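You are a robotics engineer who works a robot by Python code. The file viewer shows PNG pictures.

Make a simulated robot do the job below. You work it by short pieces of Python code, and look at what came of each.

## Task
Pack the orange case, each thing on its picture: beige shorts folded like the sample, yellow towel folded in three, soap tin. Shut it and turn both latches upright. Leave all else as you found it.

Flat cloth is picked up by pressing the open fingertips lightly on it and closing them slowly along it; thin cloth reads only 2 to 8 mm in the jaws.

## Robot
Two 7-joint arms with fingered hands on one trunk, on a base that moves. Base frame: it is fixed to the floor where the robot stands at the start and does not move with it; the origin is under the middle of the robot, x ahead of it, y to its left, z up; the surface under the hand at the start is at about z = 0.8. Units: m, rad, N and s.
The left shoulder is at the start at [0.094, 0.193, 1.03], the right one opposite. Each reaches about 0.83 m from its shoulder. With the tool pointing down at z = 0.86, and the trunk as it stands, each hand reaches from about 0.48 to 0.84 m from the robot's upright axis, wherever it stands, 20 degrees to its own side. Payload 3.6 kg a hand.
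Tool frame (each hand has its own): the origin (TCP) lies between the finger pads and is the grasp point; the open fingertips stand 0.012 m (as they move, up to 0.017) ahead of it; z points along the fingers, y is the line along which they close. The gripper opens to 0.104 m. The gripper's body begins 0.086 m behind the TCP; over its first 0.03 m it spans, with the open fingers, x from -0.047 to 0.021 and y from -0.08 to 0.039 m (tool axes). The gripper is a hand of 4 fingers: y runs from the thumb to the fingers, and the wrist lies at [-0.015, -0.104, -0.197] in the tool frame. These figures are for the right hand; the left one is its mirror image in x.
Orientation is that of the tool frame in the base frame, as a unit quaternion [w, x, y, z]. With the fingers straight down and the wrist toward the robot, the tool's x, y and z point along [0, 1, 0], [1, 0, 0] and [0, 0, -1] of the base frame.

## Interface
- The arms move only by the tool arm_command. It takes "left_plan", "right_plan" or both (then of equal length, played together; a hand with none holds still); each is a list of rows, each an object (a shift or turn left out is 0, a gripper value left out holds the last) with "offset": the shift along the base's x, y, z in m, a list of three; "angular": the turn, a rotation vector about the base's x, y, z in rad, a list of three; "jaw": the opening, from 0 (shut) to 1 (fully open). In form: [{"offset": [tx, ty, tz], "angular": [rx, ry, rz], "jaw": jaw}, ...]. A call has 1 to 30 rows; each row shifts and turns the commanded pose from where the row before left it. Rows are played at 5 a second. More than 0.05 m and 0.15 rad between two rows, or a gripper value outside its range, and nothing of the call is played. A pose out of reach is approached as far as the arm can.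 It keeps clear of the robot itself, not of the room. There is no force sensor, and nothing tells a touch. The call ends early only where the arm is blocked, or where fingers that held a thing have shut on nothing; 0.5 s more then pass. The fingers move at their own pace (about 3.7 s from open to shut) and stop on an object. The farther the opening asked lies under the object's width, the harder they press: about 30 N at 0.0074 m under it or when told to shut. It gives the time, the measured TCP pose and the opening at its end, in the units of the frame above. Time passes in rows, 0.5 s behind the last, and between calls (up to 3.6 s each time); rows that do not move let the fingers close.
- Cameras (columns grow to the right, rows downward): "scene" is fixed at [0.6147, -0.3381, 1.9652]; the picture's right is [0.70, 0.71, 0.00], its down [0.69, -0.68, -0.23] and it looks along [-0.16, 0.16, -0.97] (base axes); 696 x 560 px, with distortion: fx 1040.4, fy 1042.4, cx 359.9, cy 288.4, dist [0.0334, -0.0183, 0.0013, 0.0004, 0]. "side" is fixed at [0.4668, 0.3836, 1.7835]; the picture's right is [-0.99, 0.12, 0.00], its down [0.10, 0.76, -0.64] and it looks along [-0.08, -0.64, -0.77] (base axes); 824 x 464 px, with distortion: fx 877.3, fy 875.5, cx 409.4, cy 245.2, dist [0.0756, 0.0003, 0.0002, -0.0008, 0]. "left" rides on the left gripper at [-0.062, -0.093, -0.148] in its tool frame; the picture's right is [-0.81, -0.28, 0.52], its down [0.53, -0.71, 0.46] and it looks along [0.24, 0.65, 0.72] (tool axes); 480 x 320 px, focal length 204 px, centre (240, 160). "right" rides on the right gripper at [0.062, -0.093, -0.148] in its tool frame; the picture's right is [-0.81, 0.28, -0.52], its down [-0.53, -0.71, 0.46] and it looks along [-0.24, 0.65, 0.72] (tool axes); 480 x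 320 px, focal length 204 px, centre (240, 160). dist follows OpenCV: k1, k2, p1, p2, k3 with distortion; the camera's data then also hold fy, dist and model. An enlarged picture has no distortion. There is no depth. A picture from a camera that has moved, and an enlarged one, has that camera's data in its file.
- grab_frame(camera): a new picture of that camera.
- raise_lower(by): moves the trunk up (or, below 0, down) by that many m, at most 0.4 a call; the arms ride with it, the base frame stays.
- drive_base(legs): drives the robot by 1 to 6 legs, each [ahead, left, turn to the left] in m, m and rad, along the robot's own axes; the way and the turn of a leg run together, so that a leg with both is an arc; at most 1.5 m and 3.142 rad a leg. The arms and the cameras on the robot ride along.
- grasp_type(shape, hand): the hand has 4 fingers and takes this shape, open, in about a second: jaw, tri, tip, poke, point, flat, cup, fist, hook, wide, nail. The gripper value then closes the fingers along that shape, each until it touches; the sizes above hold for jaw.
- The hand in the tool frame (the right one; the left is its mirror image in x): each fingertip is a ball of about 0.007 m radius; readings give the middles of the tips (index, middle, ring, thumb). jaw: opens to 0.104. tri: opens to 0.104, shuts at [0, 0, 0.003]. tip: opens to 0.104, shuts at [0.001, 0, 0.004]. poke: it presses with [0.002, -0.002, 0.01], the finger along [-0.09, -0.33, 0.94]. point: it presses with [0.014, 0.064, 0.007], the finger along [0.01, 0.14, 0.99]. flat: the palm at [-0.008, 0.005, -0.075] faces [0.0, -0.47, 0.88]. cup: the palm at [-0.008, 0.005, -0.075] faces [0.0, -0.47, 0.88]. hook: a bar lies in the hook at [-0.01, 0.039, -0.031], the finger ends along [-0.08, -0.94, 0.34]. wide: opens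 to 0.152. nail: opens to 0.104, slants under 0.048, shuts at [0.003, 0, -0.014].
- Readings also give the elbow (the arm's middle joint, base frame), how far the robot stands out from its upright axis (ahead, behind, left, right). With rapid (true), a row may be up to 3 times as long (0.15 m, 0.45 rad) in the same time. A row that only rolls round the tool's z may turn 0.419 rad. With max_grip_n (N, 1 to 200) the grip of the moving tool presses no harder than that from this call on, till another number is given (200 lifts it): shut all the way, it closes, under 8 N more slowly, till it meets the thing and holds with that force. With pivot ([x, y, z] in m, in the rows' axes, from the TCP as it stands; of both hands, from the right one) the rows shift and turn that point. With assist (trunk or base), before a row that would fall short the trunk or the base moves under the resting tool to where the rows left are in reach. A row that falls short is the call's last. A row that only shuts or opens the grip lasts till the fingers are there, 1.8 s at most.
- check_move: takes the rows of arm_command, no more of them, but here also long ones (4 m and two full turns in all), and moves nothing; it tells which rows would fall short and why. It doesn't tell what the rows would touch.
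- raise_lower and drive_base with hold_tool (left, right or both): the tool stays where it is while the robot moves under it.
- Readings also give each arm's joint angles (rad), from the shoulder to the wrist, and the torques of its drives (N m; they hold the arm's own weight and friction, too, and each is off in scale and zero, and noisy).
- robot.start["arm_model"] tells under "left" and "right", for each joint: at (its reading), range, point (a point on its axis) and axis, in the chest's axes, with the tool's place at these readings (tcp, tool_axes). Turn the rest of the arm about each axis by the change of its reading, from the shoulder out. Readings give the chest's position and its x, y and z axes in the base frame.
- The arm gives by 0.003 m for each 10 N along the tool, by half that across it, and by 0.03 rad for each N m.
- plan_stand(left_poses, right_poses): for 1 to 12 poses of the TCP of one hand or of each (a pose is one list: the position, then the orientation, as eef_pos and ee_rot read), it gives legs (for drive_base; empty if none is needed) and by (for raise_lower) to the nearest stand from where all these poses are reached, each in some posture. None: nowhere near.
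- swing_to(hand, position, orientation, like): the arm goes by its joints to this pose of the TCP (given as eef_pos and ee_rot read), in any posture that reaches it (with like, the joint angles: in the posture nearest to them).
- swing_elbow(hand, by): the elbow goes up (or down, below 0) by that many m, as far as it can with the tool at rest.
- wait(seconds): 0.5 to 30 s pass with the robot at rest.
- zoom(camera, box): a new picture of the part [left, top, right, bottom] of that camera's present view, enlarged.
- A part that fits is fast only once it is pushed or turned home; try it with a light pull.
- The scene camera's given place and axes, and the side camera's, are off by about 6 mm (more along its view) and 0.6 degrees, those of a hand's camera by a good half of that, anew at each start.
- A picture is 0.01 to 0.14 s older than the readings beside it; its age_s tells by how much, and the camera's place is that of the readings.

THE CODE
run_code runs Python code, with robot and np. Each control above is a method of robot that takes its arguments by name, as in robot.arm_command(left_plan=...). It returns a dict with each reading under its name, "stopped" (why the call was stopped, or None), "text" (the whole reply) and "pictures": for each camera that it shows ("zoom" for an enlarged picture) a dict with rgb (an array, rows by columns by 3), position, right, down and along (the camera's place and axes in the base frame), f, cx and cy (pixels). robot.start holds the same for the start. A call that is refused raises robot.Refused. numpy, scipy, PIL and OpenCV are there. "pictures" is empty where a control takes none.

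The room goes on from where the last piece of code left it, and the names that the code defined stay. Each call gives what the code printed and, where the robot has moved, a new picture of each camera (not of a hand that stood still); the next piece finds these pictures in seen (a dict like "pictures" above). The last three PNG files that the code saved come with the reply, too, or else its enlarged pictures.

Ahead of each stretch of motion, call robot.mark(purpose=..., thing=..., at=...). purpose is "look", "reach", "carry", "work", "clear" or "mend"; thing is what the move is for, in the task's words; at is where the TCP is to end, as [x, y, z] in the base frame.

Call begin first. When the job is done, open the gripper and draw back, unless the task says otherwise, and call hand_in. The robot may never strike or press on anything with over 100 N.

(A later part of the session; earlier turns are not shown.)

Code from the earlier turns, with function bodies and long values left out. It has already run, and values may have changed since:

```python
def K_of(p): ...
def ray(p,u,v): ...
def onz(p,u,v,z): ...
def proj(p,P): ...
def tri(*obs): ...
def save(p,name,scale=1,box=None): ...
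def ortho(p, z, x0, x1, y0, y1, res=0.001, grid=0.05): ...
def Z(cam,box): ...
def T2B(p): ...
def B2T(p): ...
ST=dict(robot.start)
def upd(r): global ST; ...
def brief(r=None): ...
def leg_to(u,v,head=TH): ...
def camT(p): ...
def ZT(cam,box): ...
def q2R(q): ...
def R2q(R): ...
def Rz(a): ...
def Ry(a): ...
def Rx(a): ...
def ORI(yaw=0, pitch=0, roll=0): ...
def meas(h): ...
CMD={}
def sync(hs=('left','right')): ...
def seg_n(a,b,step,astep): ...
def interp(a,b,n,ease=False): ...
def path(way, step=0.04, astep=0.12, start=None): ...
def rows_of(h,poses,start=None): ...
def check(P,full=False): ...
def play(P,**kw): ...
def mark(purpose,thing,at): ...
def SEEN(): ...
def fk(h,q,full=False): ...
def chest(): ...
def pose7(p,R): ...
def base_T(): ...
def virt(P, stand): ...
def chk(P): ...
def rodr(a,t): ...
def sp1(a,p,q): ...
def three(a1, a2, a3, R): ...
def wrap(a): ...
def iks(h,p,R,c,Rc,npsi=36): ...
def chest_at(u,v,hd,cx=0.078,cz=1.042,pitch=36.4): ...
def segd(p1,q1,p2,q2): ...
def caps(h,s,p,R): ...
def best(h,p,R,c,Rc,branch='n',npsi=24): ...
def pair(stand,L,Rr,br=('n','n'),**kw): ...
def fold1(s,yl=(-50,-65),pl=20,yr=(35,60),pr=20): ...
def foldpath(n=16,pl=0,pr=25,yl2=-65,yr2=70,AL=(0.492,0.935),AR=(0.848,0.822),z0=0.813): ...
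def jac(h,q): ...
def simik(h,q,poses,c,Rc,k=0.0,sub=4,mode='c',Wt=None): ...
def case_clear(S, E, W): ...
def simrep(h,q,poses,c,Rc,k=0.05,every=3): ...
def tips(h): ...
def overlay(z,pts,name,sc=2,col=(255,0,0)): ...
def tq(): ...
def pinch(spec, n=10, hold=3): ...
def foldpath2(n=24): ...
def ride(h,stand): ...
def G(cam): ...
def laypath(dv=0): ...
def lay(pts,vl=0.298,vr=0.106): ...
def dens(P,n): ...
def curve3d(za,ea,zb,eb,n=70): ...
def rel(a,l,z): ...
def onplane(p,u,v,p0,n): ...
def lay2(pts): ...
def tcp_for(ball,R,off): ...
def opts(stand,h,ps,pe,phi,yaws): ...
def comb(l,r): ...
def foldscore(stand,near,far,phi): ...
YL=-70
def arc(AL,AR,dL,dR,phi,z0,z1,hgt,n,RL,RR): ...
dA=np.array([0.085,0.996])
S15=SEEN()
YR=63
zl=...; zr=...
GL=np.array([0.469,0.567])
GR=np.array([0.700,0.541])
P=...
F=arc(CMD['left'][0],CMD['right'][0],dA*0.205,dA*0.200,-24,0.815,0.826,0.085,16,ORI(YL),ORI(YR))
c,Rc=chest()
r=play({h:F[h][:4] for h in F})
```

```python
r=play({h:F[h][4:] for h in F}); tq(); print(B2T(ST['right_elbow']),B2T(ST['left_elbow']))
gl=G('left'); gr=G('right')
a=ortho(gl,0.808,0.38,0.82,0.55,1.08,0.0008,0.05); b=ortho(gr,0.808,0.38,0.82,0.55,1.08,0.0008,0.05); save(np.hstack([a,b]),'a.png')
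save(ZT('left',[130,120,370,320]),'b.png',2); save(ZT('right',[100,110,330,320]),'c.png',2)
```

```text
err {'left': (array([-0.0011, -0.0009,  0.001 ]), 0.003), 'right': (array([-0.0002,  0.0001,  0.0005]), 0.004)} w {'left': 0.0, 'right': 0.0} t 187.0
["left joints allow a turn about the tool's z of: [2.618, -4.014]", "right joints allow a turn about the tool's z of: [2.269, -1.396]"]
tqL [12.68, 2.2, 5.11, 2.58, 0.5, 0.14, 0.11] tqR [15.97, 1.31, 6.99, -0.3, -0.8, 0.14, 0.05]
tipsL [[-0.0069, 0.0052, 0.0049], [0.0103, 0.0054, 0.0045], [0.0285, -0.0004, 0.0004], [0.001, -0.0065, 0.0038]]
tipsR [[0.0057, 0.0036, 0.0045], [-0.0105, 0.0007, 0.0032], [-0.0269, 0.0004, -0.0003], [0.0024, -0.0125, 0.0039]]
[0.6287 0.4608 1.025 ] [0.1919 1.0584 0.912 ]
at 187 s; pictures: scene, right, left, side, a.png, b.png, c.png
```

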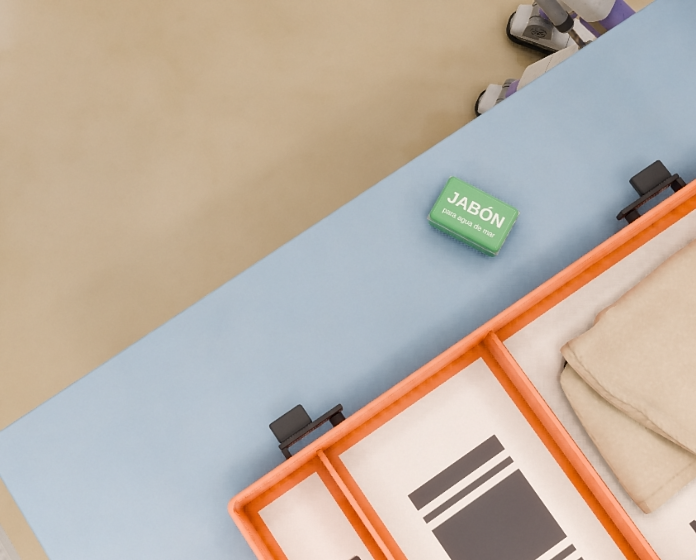

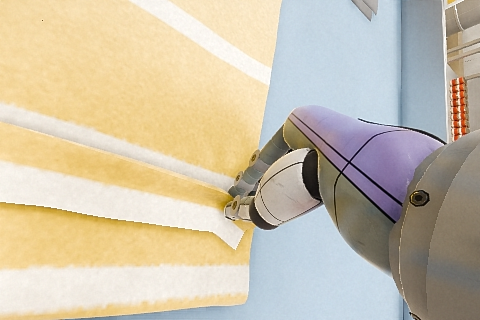

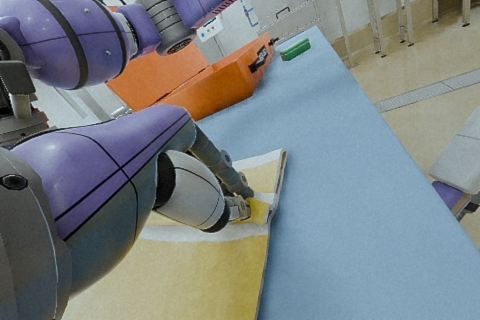

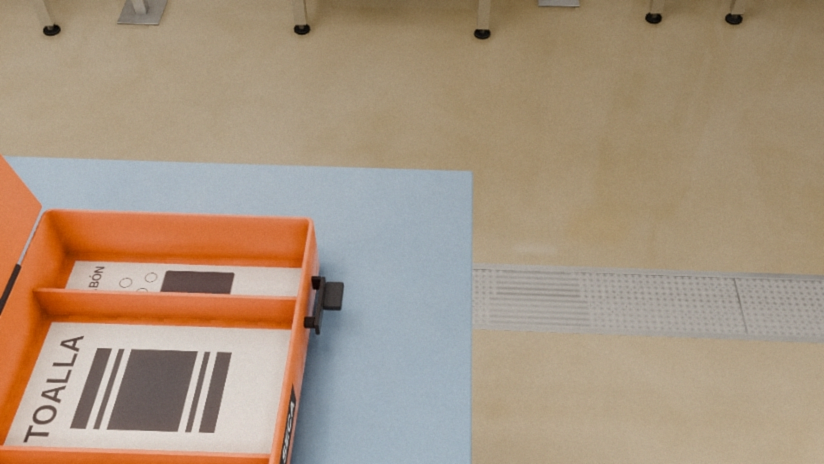

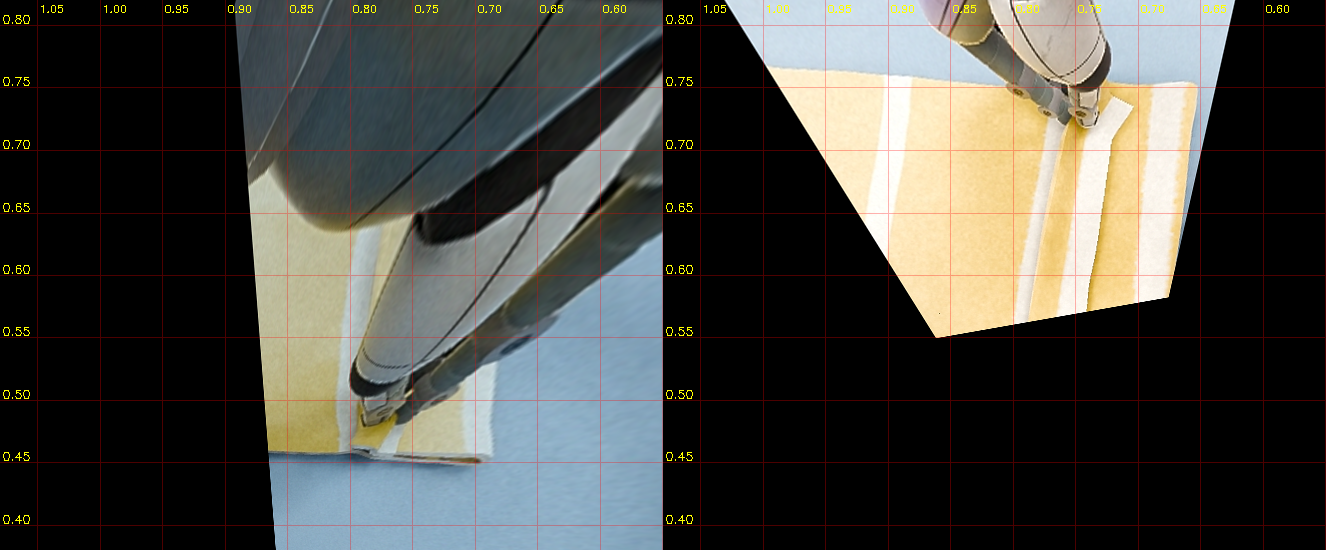

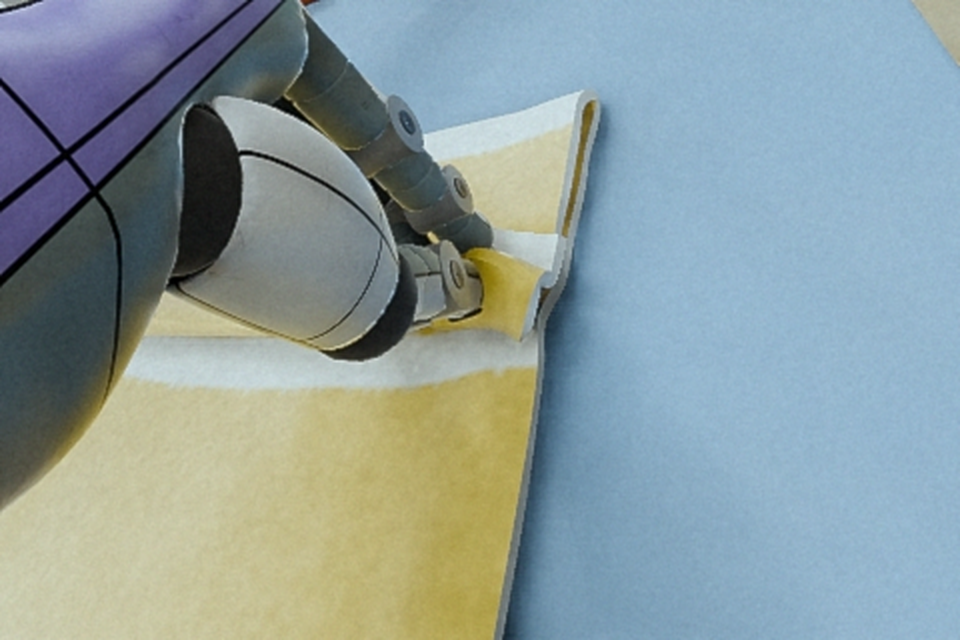

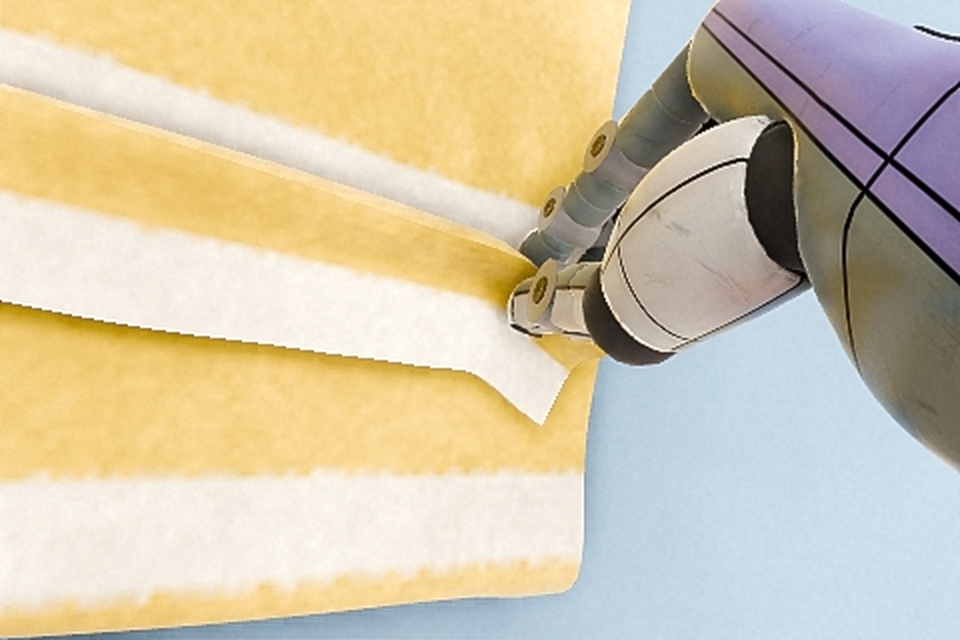

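```python
import inspect
brief()
```

```text
stopped None t 187.0 base [0.232, 0.5393, 0.408] trunk [-0.26, 0.276]
left T [0.4802 0.7844 0.827 ] q [0.201, 0.975, 0.082, -0.053] w 0.0 j [1.662, 0.677, -1.093, 1.864, 2.033, -1.127, -0.824]
right T [0.7236 0.7536 0.8265] q [0.029, 0.311, 0.927, -0.206] w 0.0 j [2.157, 0.702, -1.463, 1.567, 1.281, -1.45, 0.298]
at 187 s; pictures: none, as the robot has not moved
```

```python
s=G('side'); sc_=G('scene'); l=G('left'); r_=G('right')
save(s,'a.png',1.5)
save(np.hstack([l['rgb'],r_['rgb']]),'b.png',1.6)
save(sc_,'c.png',1.3)
tq()
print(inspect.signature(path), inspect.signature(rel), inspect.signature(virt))
```

```text
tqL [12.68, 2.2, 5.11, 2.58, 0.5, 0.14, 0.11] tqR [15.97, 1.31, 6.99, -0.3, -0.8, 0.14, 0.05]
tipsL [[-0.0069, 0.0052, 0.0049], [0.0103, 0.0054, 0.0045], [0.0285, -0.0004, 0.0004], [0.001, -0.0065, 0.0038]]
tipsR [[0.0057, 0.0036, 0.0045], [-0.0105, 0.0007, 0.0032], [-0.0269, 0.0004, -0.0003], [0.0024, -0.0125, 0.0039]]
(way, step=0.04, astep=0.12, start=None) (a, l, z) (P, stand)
at 187 s; pictures: a.png, b.png, c.png
```

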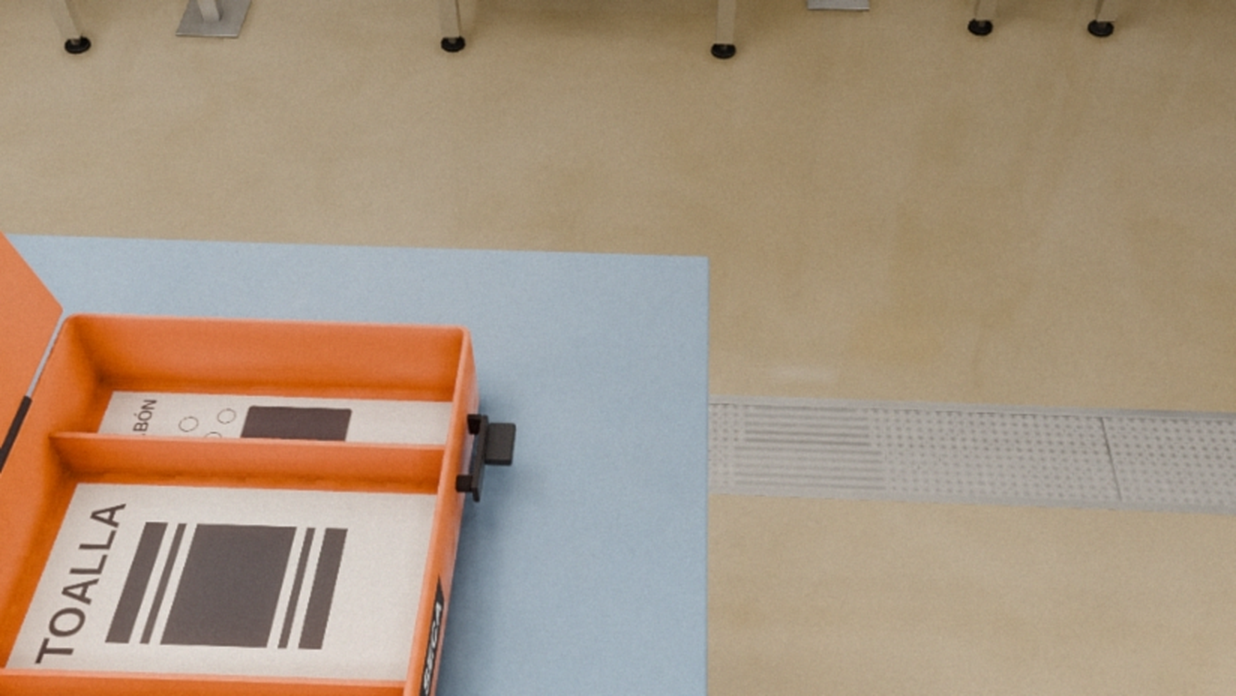

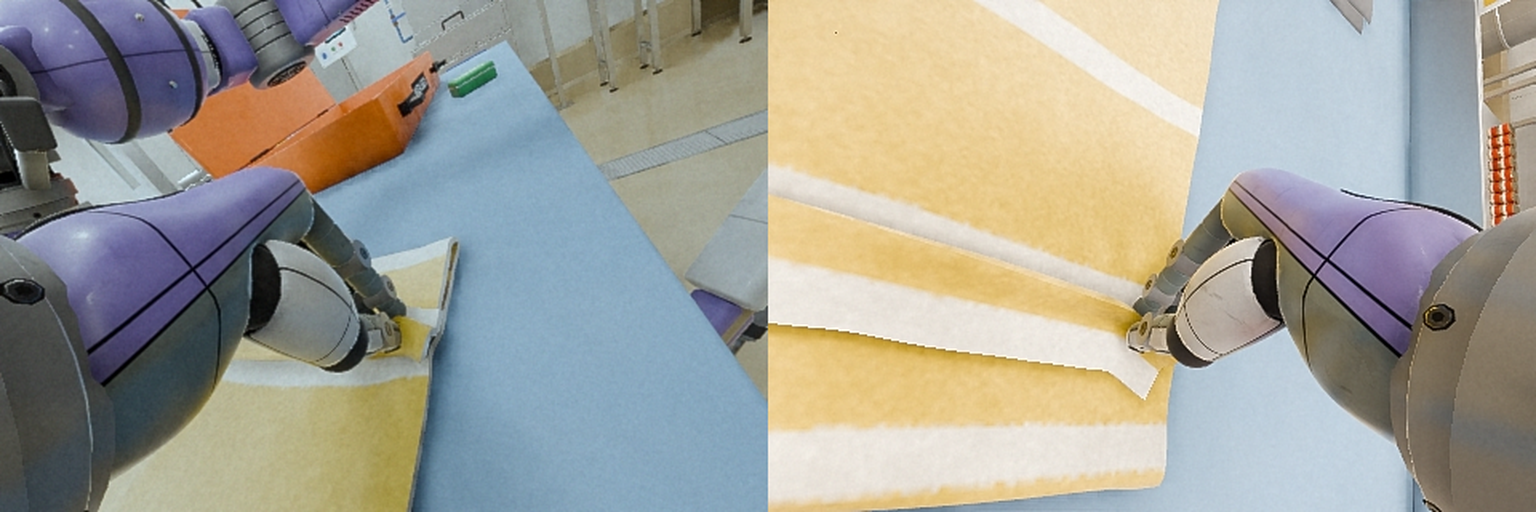

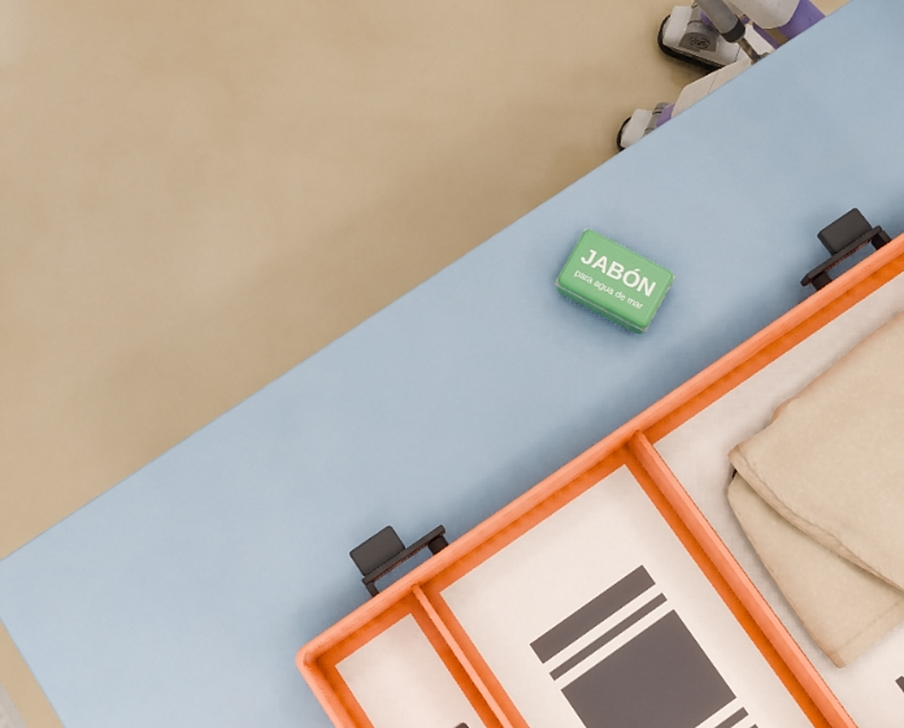

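```python
d3=np.r_[dA,0]
pL,RL=CMD['left']; pR,RR=CMD['right']; print(pL,pR)
P={'left':[],'right':[]}
n=8
for i in range(1,n+1):
    s=i/n
    P['left'].append((pL+d3*0.045*s+np.array([0,0,0.004*s]),Rx(8*s)@RL,0.42))
    P['right'].append((pR+d3*0.045*s+np.array([0,0,0.004*s]),Rx(8*s)@RR,0.42))
check(P)
```

```text
[0.4813 0.7853 0.826 ] [0.7238 0.7536 0.826 ]
every row is in reach
left fingertips at the last pose, as now bent (base frame): [[0.619, 0.721, 0.828], [0.636, 0.724, 0.827], [0.652, 0.734, 0.828], [0.625, 0.734, 0.826]]
right fingertips at the last pose, as now bent (base frame): [[0.857, 0.661, 0.825], [0.868, 0.649, 0.828], [0.881, 0.639, 0.834], [0.85, 0.647, 0.829]]
at 187 s; pictures: scene, side
```

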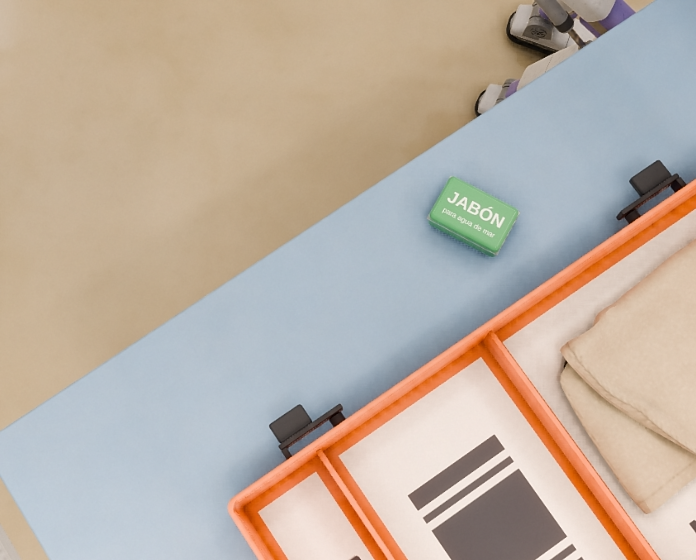

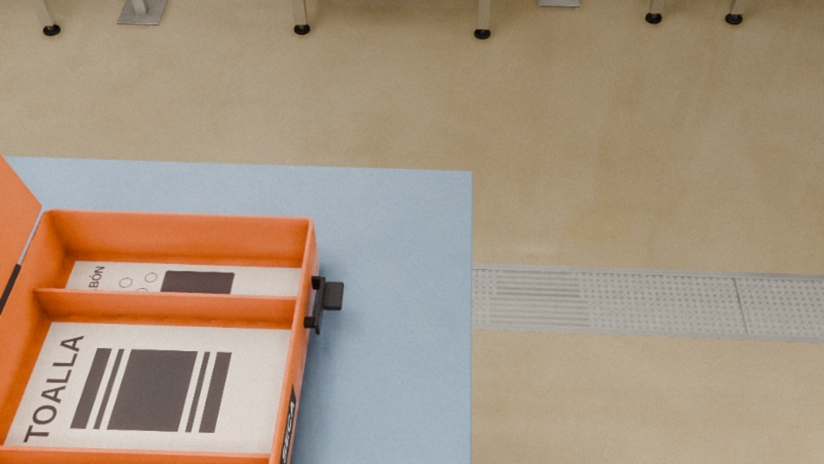

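```python
P={'left':[],'right':[]}
n=9
for i in range(1,n+1):
    s=i/n; f=s**1.6
    P['left'].append((pL+d3*0.045*f+np.array([0,0,-0.002*s]),Rx(20*s)@RL,0.40))
    P['right'].append((pR+d3*0.045*f+np.array([0,0,-0.002*s]),Rx(20*s)@RR,0.40))
mark('clear','yellow towel',P['right'][-1][0])
r=play(P); tq()
l=G('left'); r_=G('right'); save(np.hstack([l['rgb'],r_['rgb']]),'b.png',1.8)
```

```text
err {'left': (array([-0.0006, -0.0005,  0.0011]), 0.003), 'right': (array([0.0008, 0.    , 0.0006]), 0.002)} w {'left': 0.0422, 'right': 0.0419} t 189.3
["left joints allow a turn about the tool's z of: [2.618, -3.142]", "right joints allow a turn about the tool's z of: [2.618, -1.571]"]
tqL [14.04, 0.5, 6.49, 1.14, 0.55, 0.39, -0.03] tqR [15.81, 0.38, 7.99, 0.1, -0.26, 0.49, 0.14]
tipsL [[-0.0057, 0.0282, 0.0041], [0.0115, 0.0279, 0.0038], [0.0275, 0.0284, -0.0006], [0.0002, -0.0289, 0.0033]]
tipsR [[0.0063, 0.0276, 0.0034], [-0.0107, 0.0282, 0.0037], [-0.0274, 0.028, 0.001], [-0.0003, -0.0287, 0.0031]]
at 189 s; pictures: scene, right, left, side, b.png
```

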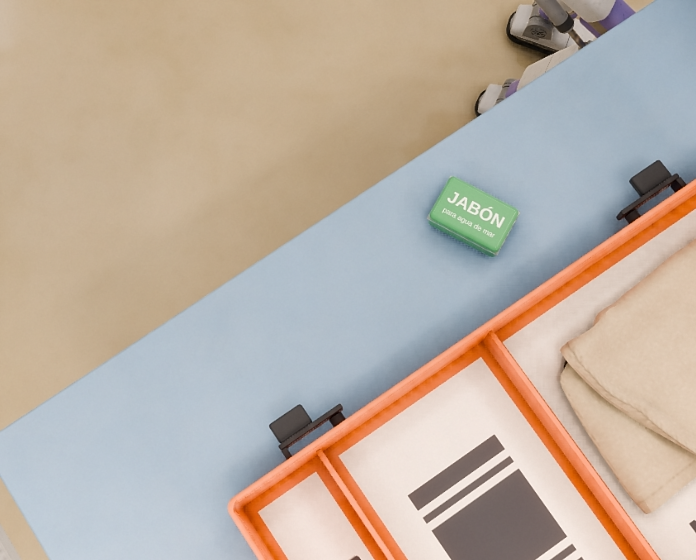

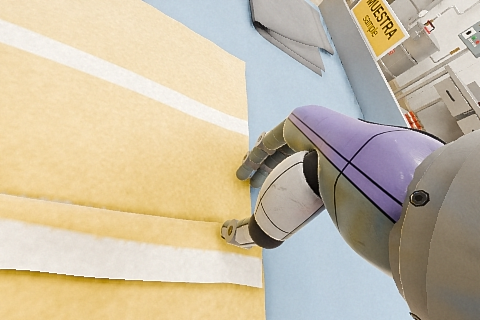

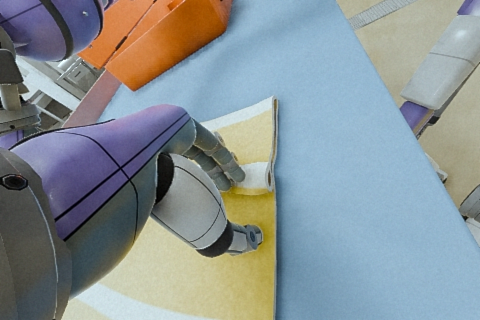

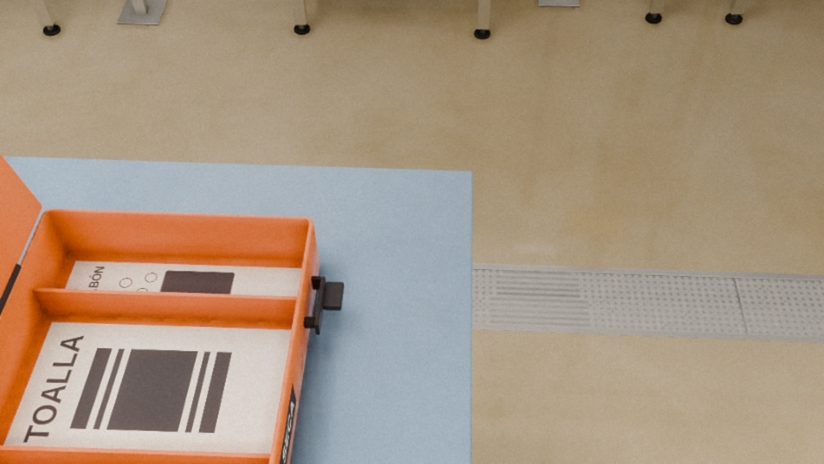

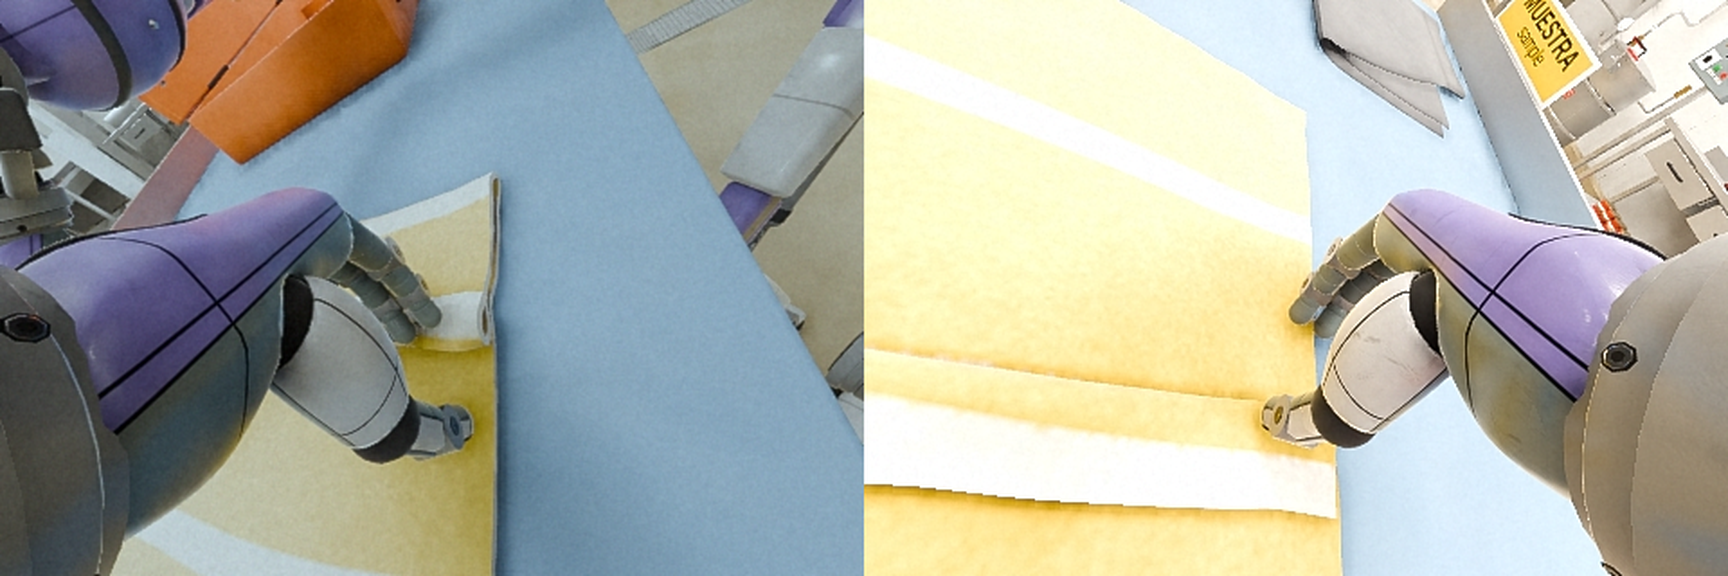

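```python
zl=ZT('left',[200,80,340,240]); zr=ZT('right',[120,150,300,320])
save(zl,'a.png'); save(zr,'b.png')
o1=ortho(l,0.808,0.40,0.82,0.62,1.08,0.0007); o2=ortho(r_,0.808,0.40,0.82,0.62,1.08,0.0007)
save(np.hstack([o1,o2]),'c.png')
print(tips('left'),tips('right'))
```

```text
[[0.4887 0.8009 0.8231]
 [0.5048 0.8071 0.8229]
 [0.52   0.8124 0.827 ]
 [0.4748 0.8565 0.8198]] [[0.7354 0.8256 0.8193]
 [0.7508 0.8184 0.8195]
 [0.7656 0.8109 0.8227]
 [0.7157 0.7725 0.8233]]
at 189 s; pictures: a.png, b.png, c.png
```

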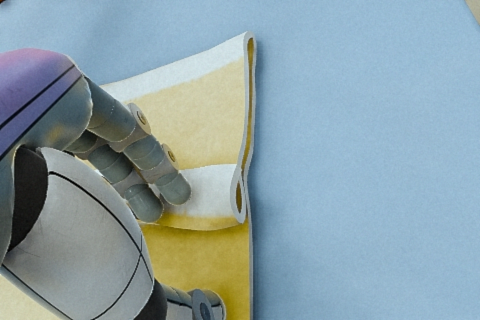

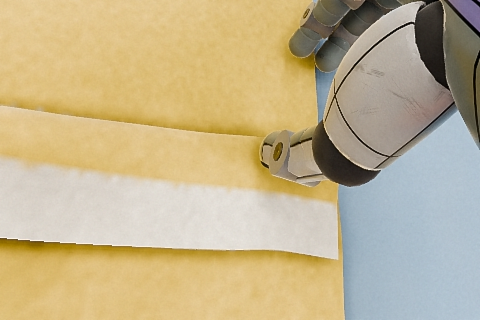

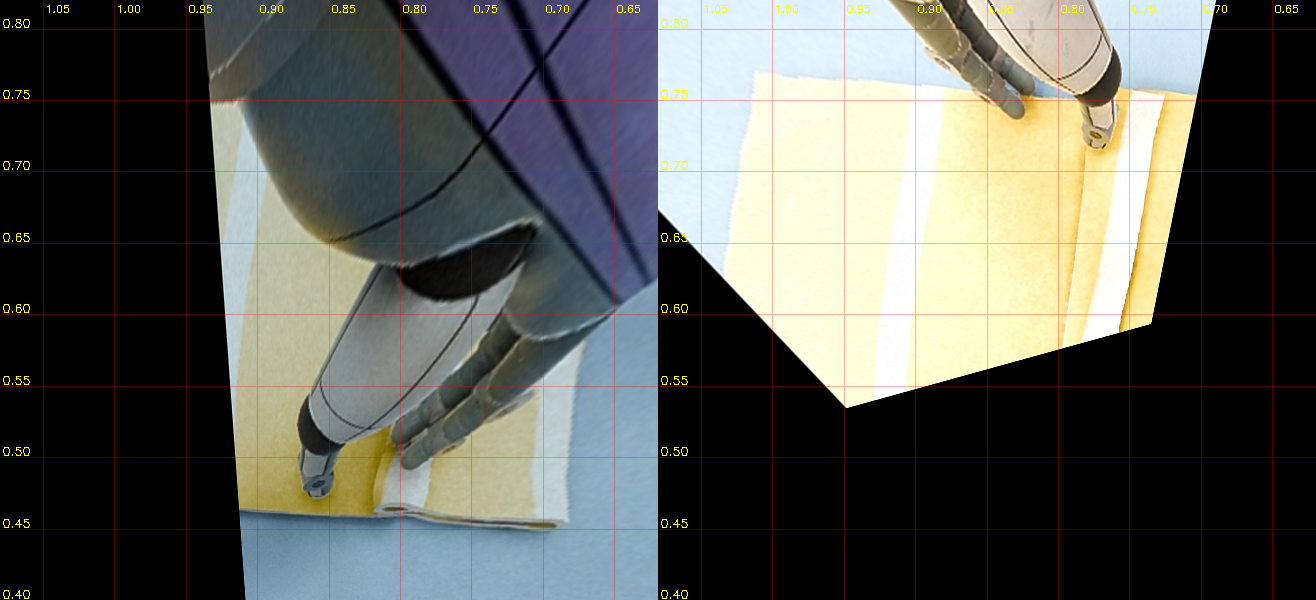

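```python
RLb=Rx(8)@ORI(-70); RRb=Rx(8)@ORI(63)
offL=np.array([0.003,0.028,0.004]); offR=np.array([0,-0.0287,0.003])
zb=0.8158
def W(bl,br,**k): return dict(left=(tcp_for(bl,RLb,offL),RLb,None),right=(tcp_for(br,RRb,offR),RRb,None),**k)
bl0=np.array([0.492,0.764,zb]); br0=np.array([0.700,0.718,zb]); up=np.array([0,0,1.])
way=[W([0.495,0.79,0.834],[0.71,0.752,0.834],n=2),W(bl0+up*0.012,br0+up*0.012,n=2),W(bl0,br0,n=2),W(bl0+d3*0.115,br0+d3*0.125,step=0.014),W(bl0+d3*0.14+up*0.02,br0+d3*0.15+up*0.02,n=2)]
P=path(way); print(len(P['left'])); check(P)
c,Rc=chest()
_=simrep('right',np.array(ST['right_joint angles']),P['right'],c,Rc,every=6)
```

```text
17
every row is in reach
left fingertips at the last pose, as now bent (base frame): [[0.647, 0.797, 0.836], [0.664, 0.8, 0.837], [0.68, 0.802, 0.842], [0.643, 0.853, 0.845]]
right fingertips at the last pose, as now bent (base frame): [[0.886, 0.774, 0.843], [0.9, 0.764, 0.843], [0.912, 0.754, 0.845], [0.856, 0.726, 0.836]]
r 0 E [0.62  0.402 0.999] W [0.691 0.681 1.026] clear 0.033 mg 0.78 [ 2.02  0.88 -1.34  1.73  1.25 -1.03  0.38]
r 6 E [0.604 0.352 0.987] W [0.68  0.63  1.004] clear 0.015 mg 0.63 [ 1.9   1.04 -1.28  1.88  1.23 -0.89  0.39]
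r 12 E [0.622 0.433 0.976] W [0.687 0.713 1.004] clear 0.030 mg 0.85 [ 1.93  0.77 -1.28  1.66  1.15 -0.95  0.43]
r 16 E [0.624 0.488 0.982] W [0.692 0.766 1.024] clear 0.076 mg 0.98 [ 1.98  0.6  -1.26  1.48  1.16 -0.99  0.4 ]
right min clear 0.012 min margin 0.60
at 189 s; pictures: scene, side
```

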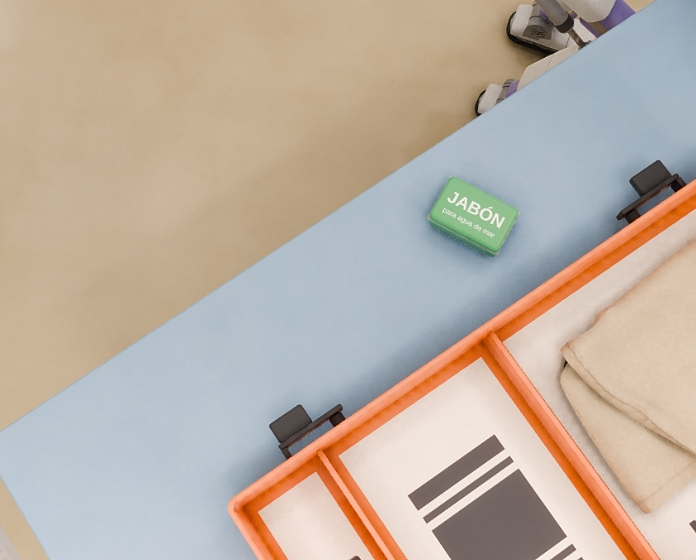

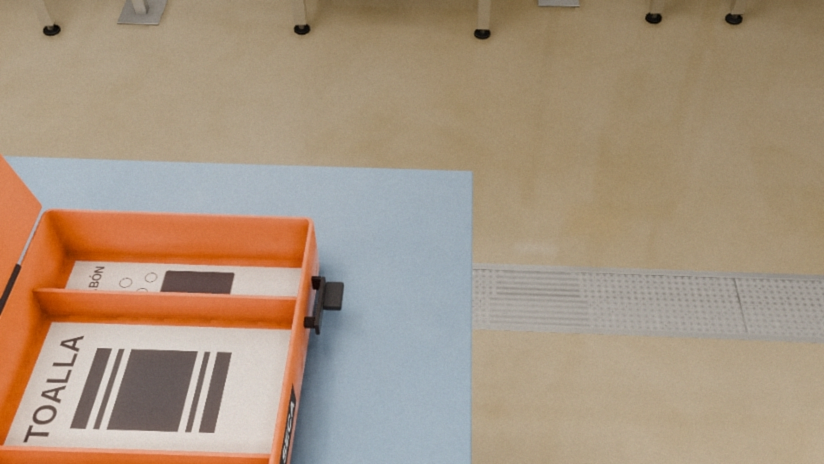

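```python
RRb=Rx(1)@ORI(63); offR=np.array([0,-0.0395,0.003])
def W(bl,br,**k): return dict(left=(tcp_for(bl,RLb,offL),RLb,None),right=(tcp_for(br,RRb,offR),RRb,0.62),**k)
way=[W([0.495,0.79,0.834],[0.71,0.752,0.834],n=2),W(bl0+up*0.012,br0+up*0.012,n=2),W(bl0,br0,n=2),W(bl0+d3*0.115,br0+d3*0.125,step=0.014),W(bl0+d3*0.14+up*0.02,br0+d3*0.15+up*0.02,n=2)]
P=path(way); print(len(P['left']))
print(ST['right_elbow'] if 'right_elbow' in ST else [k for k in ST])
_=simrep('right',np.array(ST['right_joint angles']),P['right'],c,Rc,every=3)
```

```text
17
[0.693, 0.314, 1.004]
r 0 E [0.624 0.419 1.003] W [0.694 0.698 1.031] clear 0.044 mg 0.83 [ 2.05  0.83 -1.36  1.68  1.25 -1.09  0.37]
r 3 E [0.612 0.371 1.   ] W [0.684 0.65  1.027] clear 0.028 mg 0.68 [ 2.    0.99 -1.32  1.83  1.26 -1.05  0.37]
r 6 E [0.615 0.384 0.992] W [0.685 0.664 1.015] clear 0.022 mg 0.72 [ 1.97  0.94 -1.32  1.8   1.23 -1.04  0.38]
r 9 E [0.623 0.425 0.988] W [0.689 0.705 1.015] clear 0.034 mg 0.83 [ 1.98  0.81 -1.31  1.68  1.2  -1.06  0.39]
r 12 E [0.625 0.467 0.985] W [0.692 0.747 1.015] clear 0.061 mg 0.94 [ 1.99  0.67 -1.31  1.55  1.17 -1.07  0.38]
r 15 E [0.623 0.509 0.989] W [0.696 0.787 1.025] clear 0.097 mg 0.92 [ 2.02  0.54 -1.3   1.39  1.17 -1.08  0.35]
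r 16 E [0.621 0.523 0.994] W [0.697 0.799 1.035] clear 0.112 mg 0.90 [ 2.04  0.49 -1.29  1.34  1.18 -1.1   0.34]
right min clear 0.022 min margin 0.68
at 189 s; pictures: none, as the robot has not moved
```

```python
mark('work','yellow towel',P['right'][-1][0])
r=play(P); print(ST['right_elbow'])
l=G('left'); r_=G('right')
o1=ortho(l,0.808,0.40,0.82,0.62,1.08,0.0007); o2=ortho(r_,0.808,0.40,0.82,0.62,1.08,0.0007)
save(np.hstack([o1,o2]),'c.png')
```

```text
err {'left': (array([-0.0006, -0.001 ,  0.0013]), 0.003), 'right': (array([ 0.0002, -0.0004,  0.0005]), 0.003)} w {'left': 0.0422, 'right': 0.0637} t 193.3
["left joints allow a turn about the tool's z of: [2.443, -3.316]", "right joints allow a turn about the tool's z of: [1.92, -1.047]"]
[0.705, 0.402, 1.004]
at 194 s; pictures: scene, right, left, side, c.png
```

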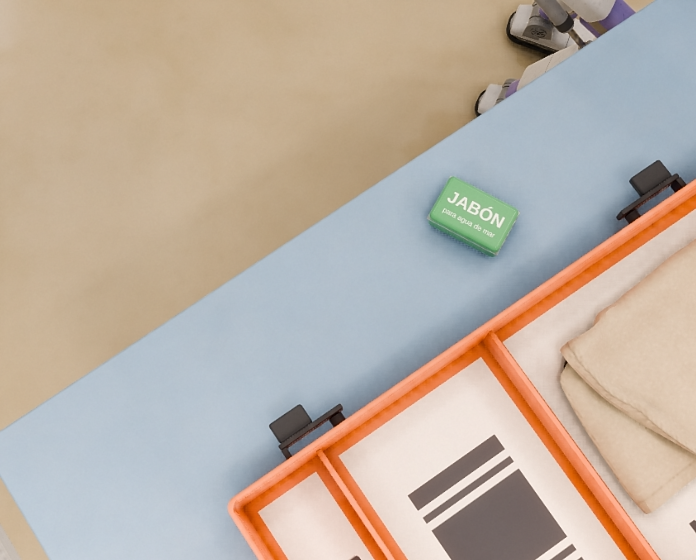

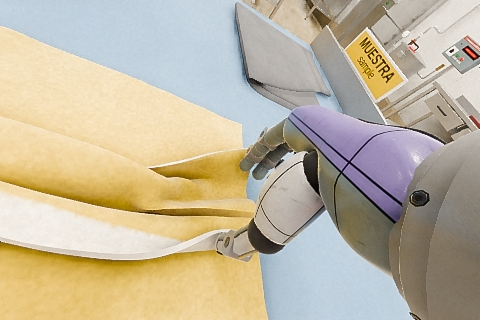

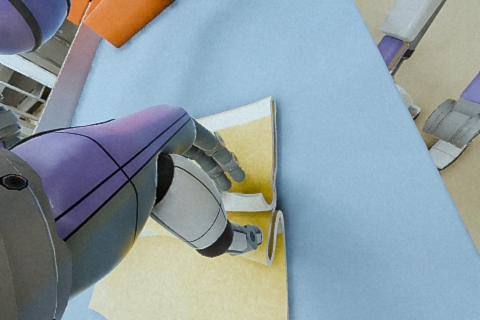

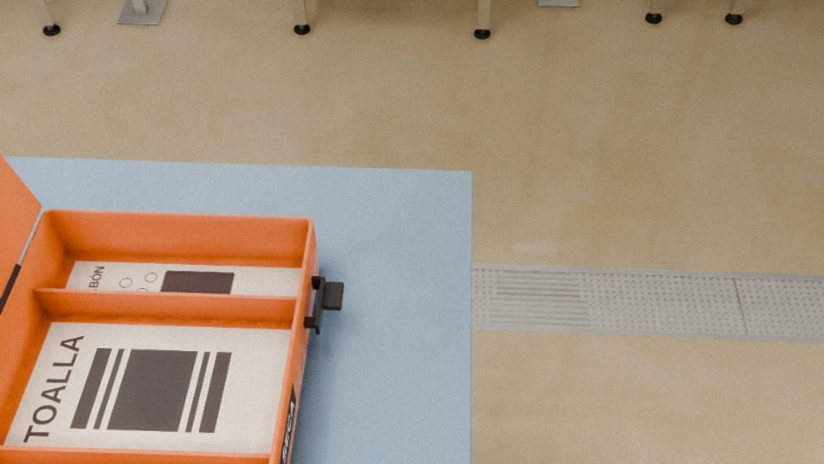

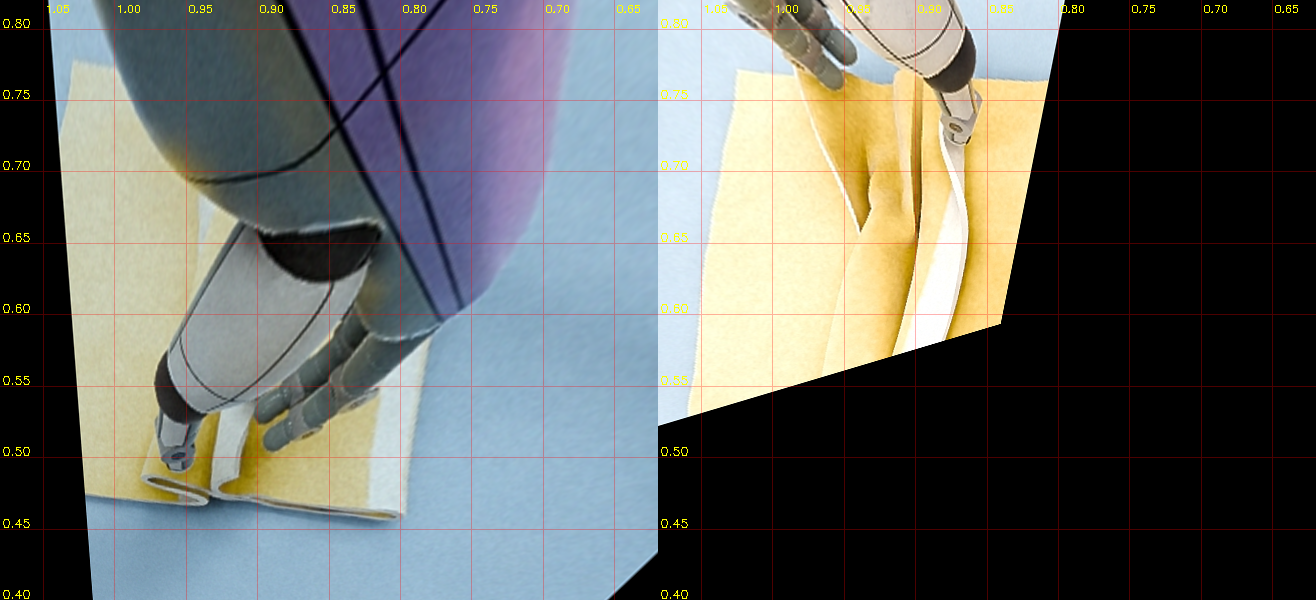

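```python
zl=ZT('left',[190,150,330,290]); zr=ZT('right',[120,120,320,290])
save(zl,'a.png',1.6); save(zr,'b.png',1.6)
print(tips('left'),tips('right')); tq()
```

```text
[[0.4952 0.8993 0.8366]
 [0.5112 0.9053 0.8378]
 [0.5264 0.9097 0.8429]
 [0.4812 0.9543 0.845 ]] [[0.7428 0.9407 0.8368]
 [0.7589 0.932  0.8372]
 [0.7737 0.9251 0.8389]
 [0.713  0.8665 0.837 ]]
tqL [14.8, 0.62, 6.28, 0.96, 0.33, 0.33, 0.03] tqR [18.41, 0.51, 7.37, 0.71, -0.2, 0.58, 0.13]
tipsL [[-0.0057, 0.0282, 0.0041], [0.0115, 0.0279, 0.0038], [0.0275, 0.0284, -0.0006], [0.0002, -0.0289, 0.0033]]
tipsR [[0.0068, 0.0397, 0.0037], [-0.0115, 0.0393, 0.0031], [-0.0278, 0.0398, 0.0013], [-0.0002, -0.0399, 0.0023]]
at 194 s; pictures: a.png, b.png
```

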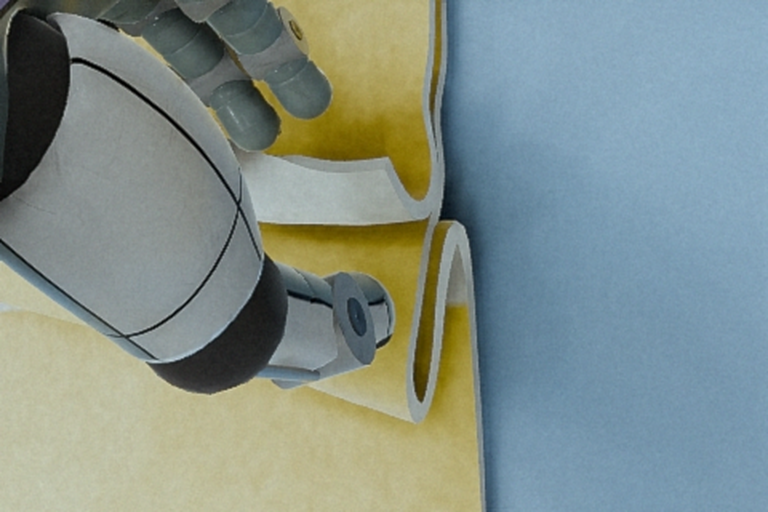

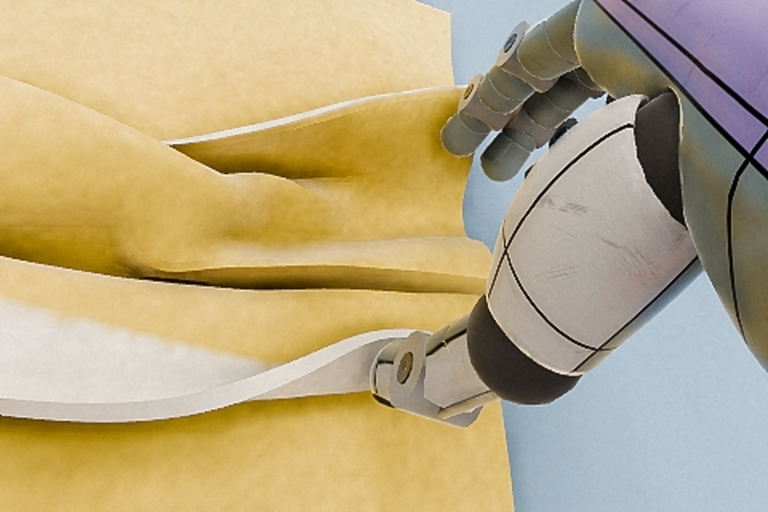

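```python
RL0=ORI(-70); RR0=ORI(63)
pl=CMD['left'][0]; pr=CMD['right'][0]
way=[dict(left=(pl+[0,-0.015,0.022],Rx(5)@RL0,0.4),right=(pr+[0,-0.018,0.022],RR0,0.62),n=2),
     dict(left=([0.497,0.812,0.865],RL0,0.36),right=([0.718,0.785,0.865],RR0,0.36),step=0.025)]
P=path(way); print(len(P['left']))
_=simrep('right',np.array(ST['right_joint angles']),P['right'],c,Rc,every=3)
mark('mend','yellow towel',P['right'][-1][0])
r=play(P); print(ST['right_elbow'])
l=G('left'); r_=G('right')
o1=ortho(l,0.808,0.40,0.86,0.66,1.12,0.0007); o2=ortho(r_,0.808,0.40,0.86,0.66,1.12,0.0007)
save(np.hstack([o1,o2]),'c.png')
```

```text
7
r 0 E [0.624 0.515 1.008] W [0.697 0.792 1.047] clear 0.112 mg 0.88 [ 2.09  0.52 -1.34  1.37  1.23 -1.1   0.35]
r 3 E [0.628 0.467 1.01 ] W [0.692 0.745 1.06 ] clear 0.078 mg 0.86 [ 2.09  0.68 -1.31  1.55  1.25 -1.15  0.38]
r 6 E [0.622 0.408 1.008] W [0.684 0.685 1.062] clear 0.044 mg 0.77 [ 2.05  0.87 -1.27  1.75  1.28 -1.16  0.38]
right min clear 0.044 min margin 0.77
err {'left': (array([-0.0008, -0.0016,  0.0009]), 0.003), 'right': (array([-0.0005, -0.0002,  0.0005]), 0.003)} w {'left': 0.038, 'right': 0.038} t 195.4
["left joints allow a turn about the tool's z of: [2.618, -3.665]", "right joints allow a turn about the tool's z of: [2.967, -1.92]"]
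[0.685, 0.288, 1.014]
at 195 s; pictures: scene, right, left, side, c.png
```

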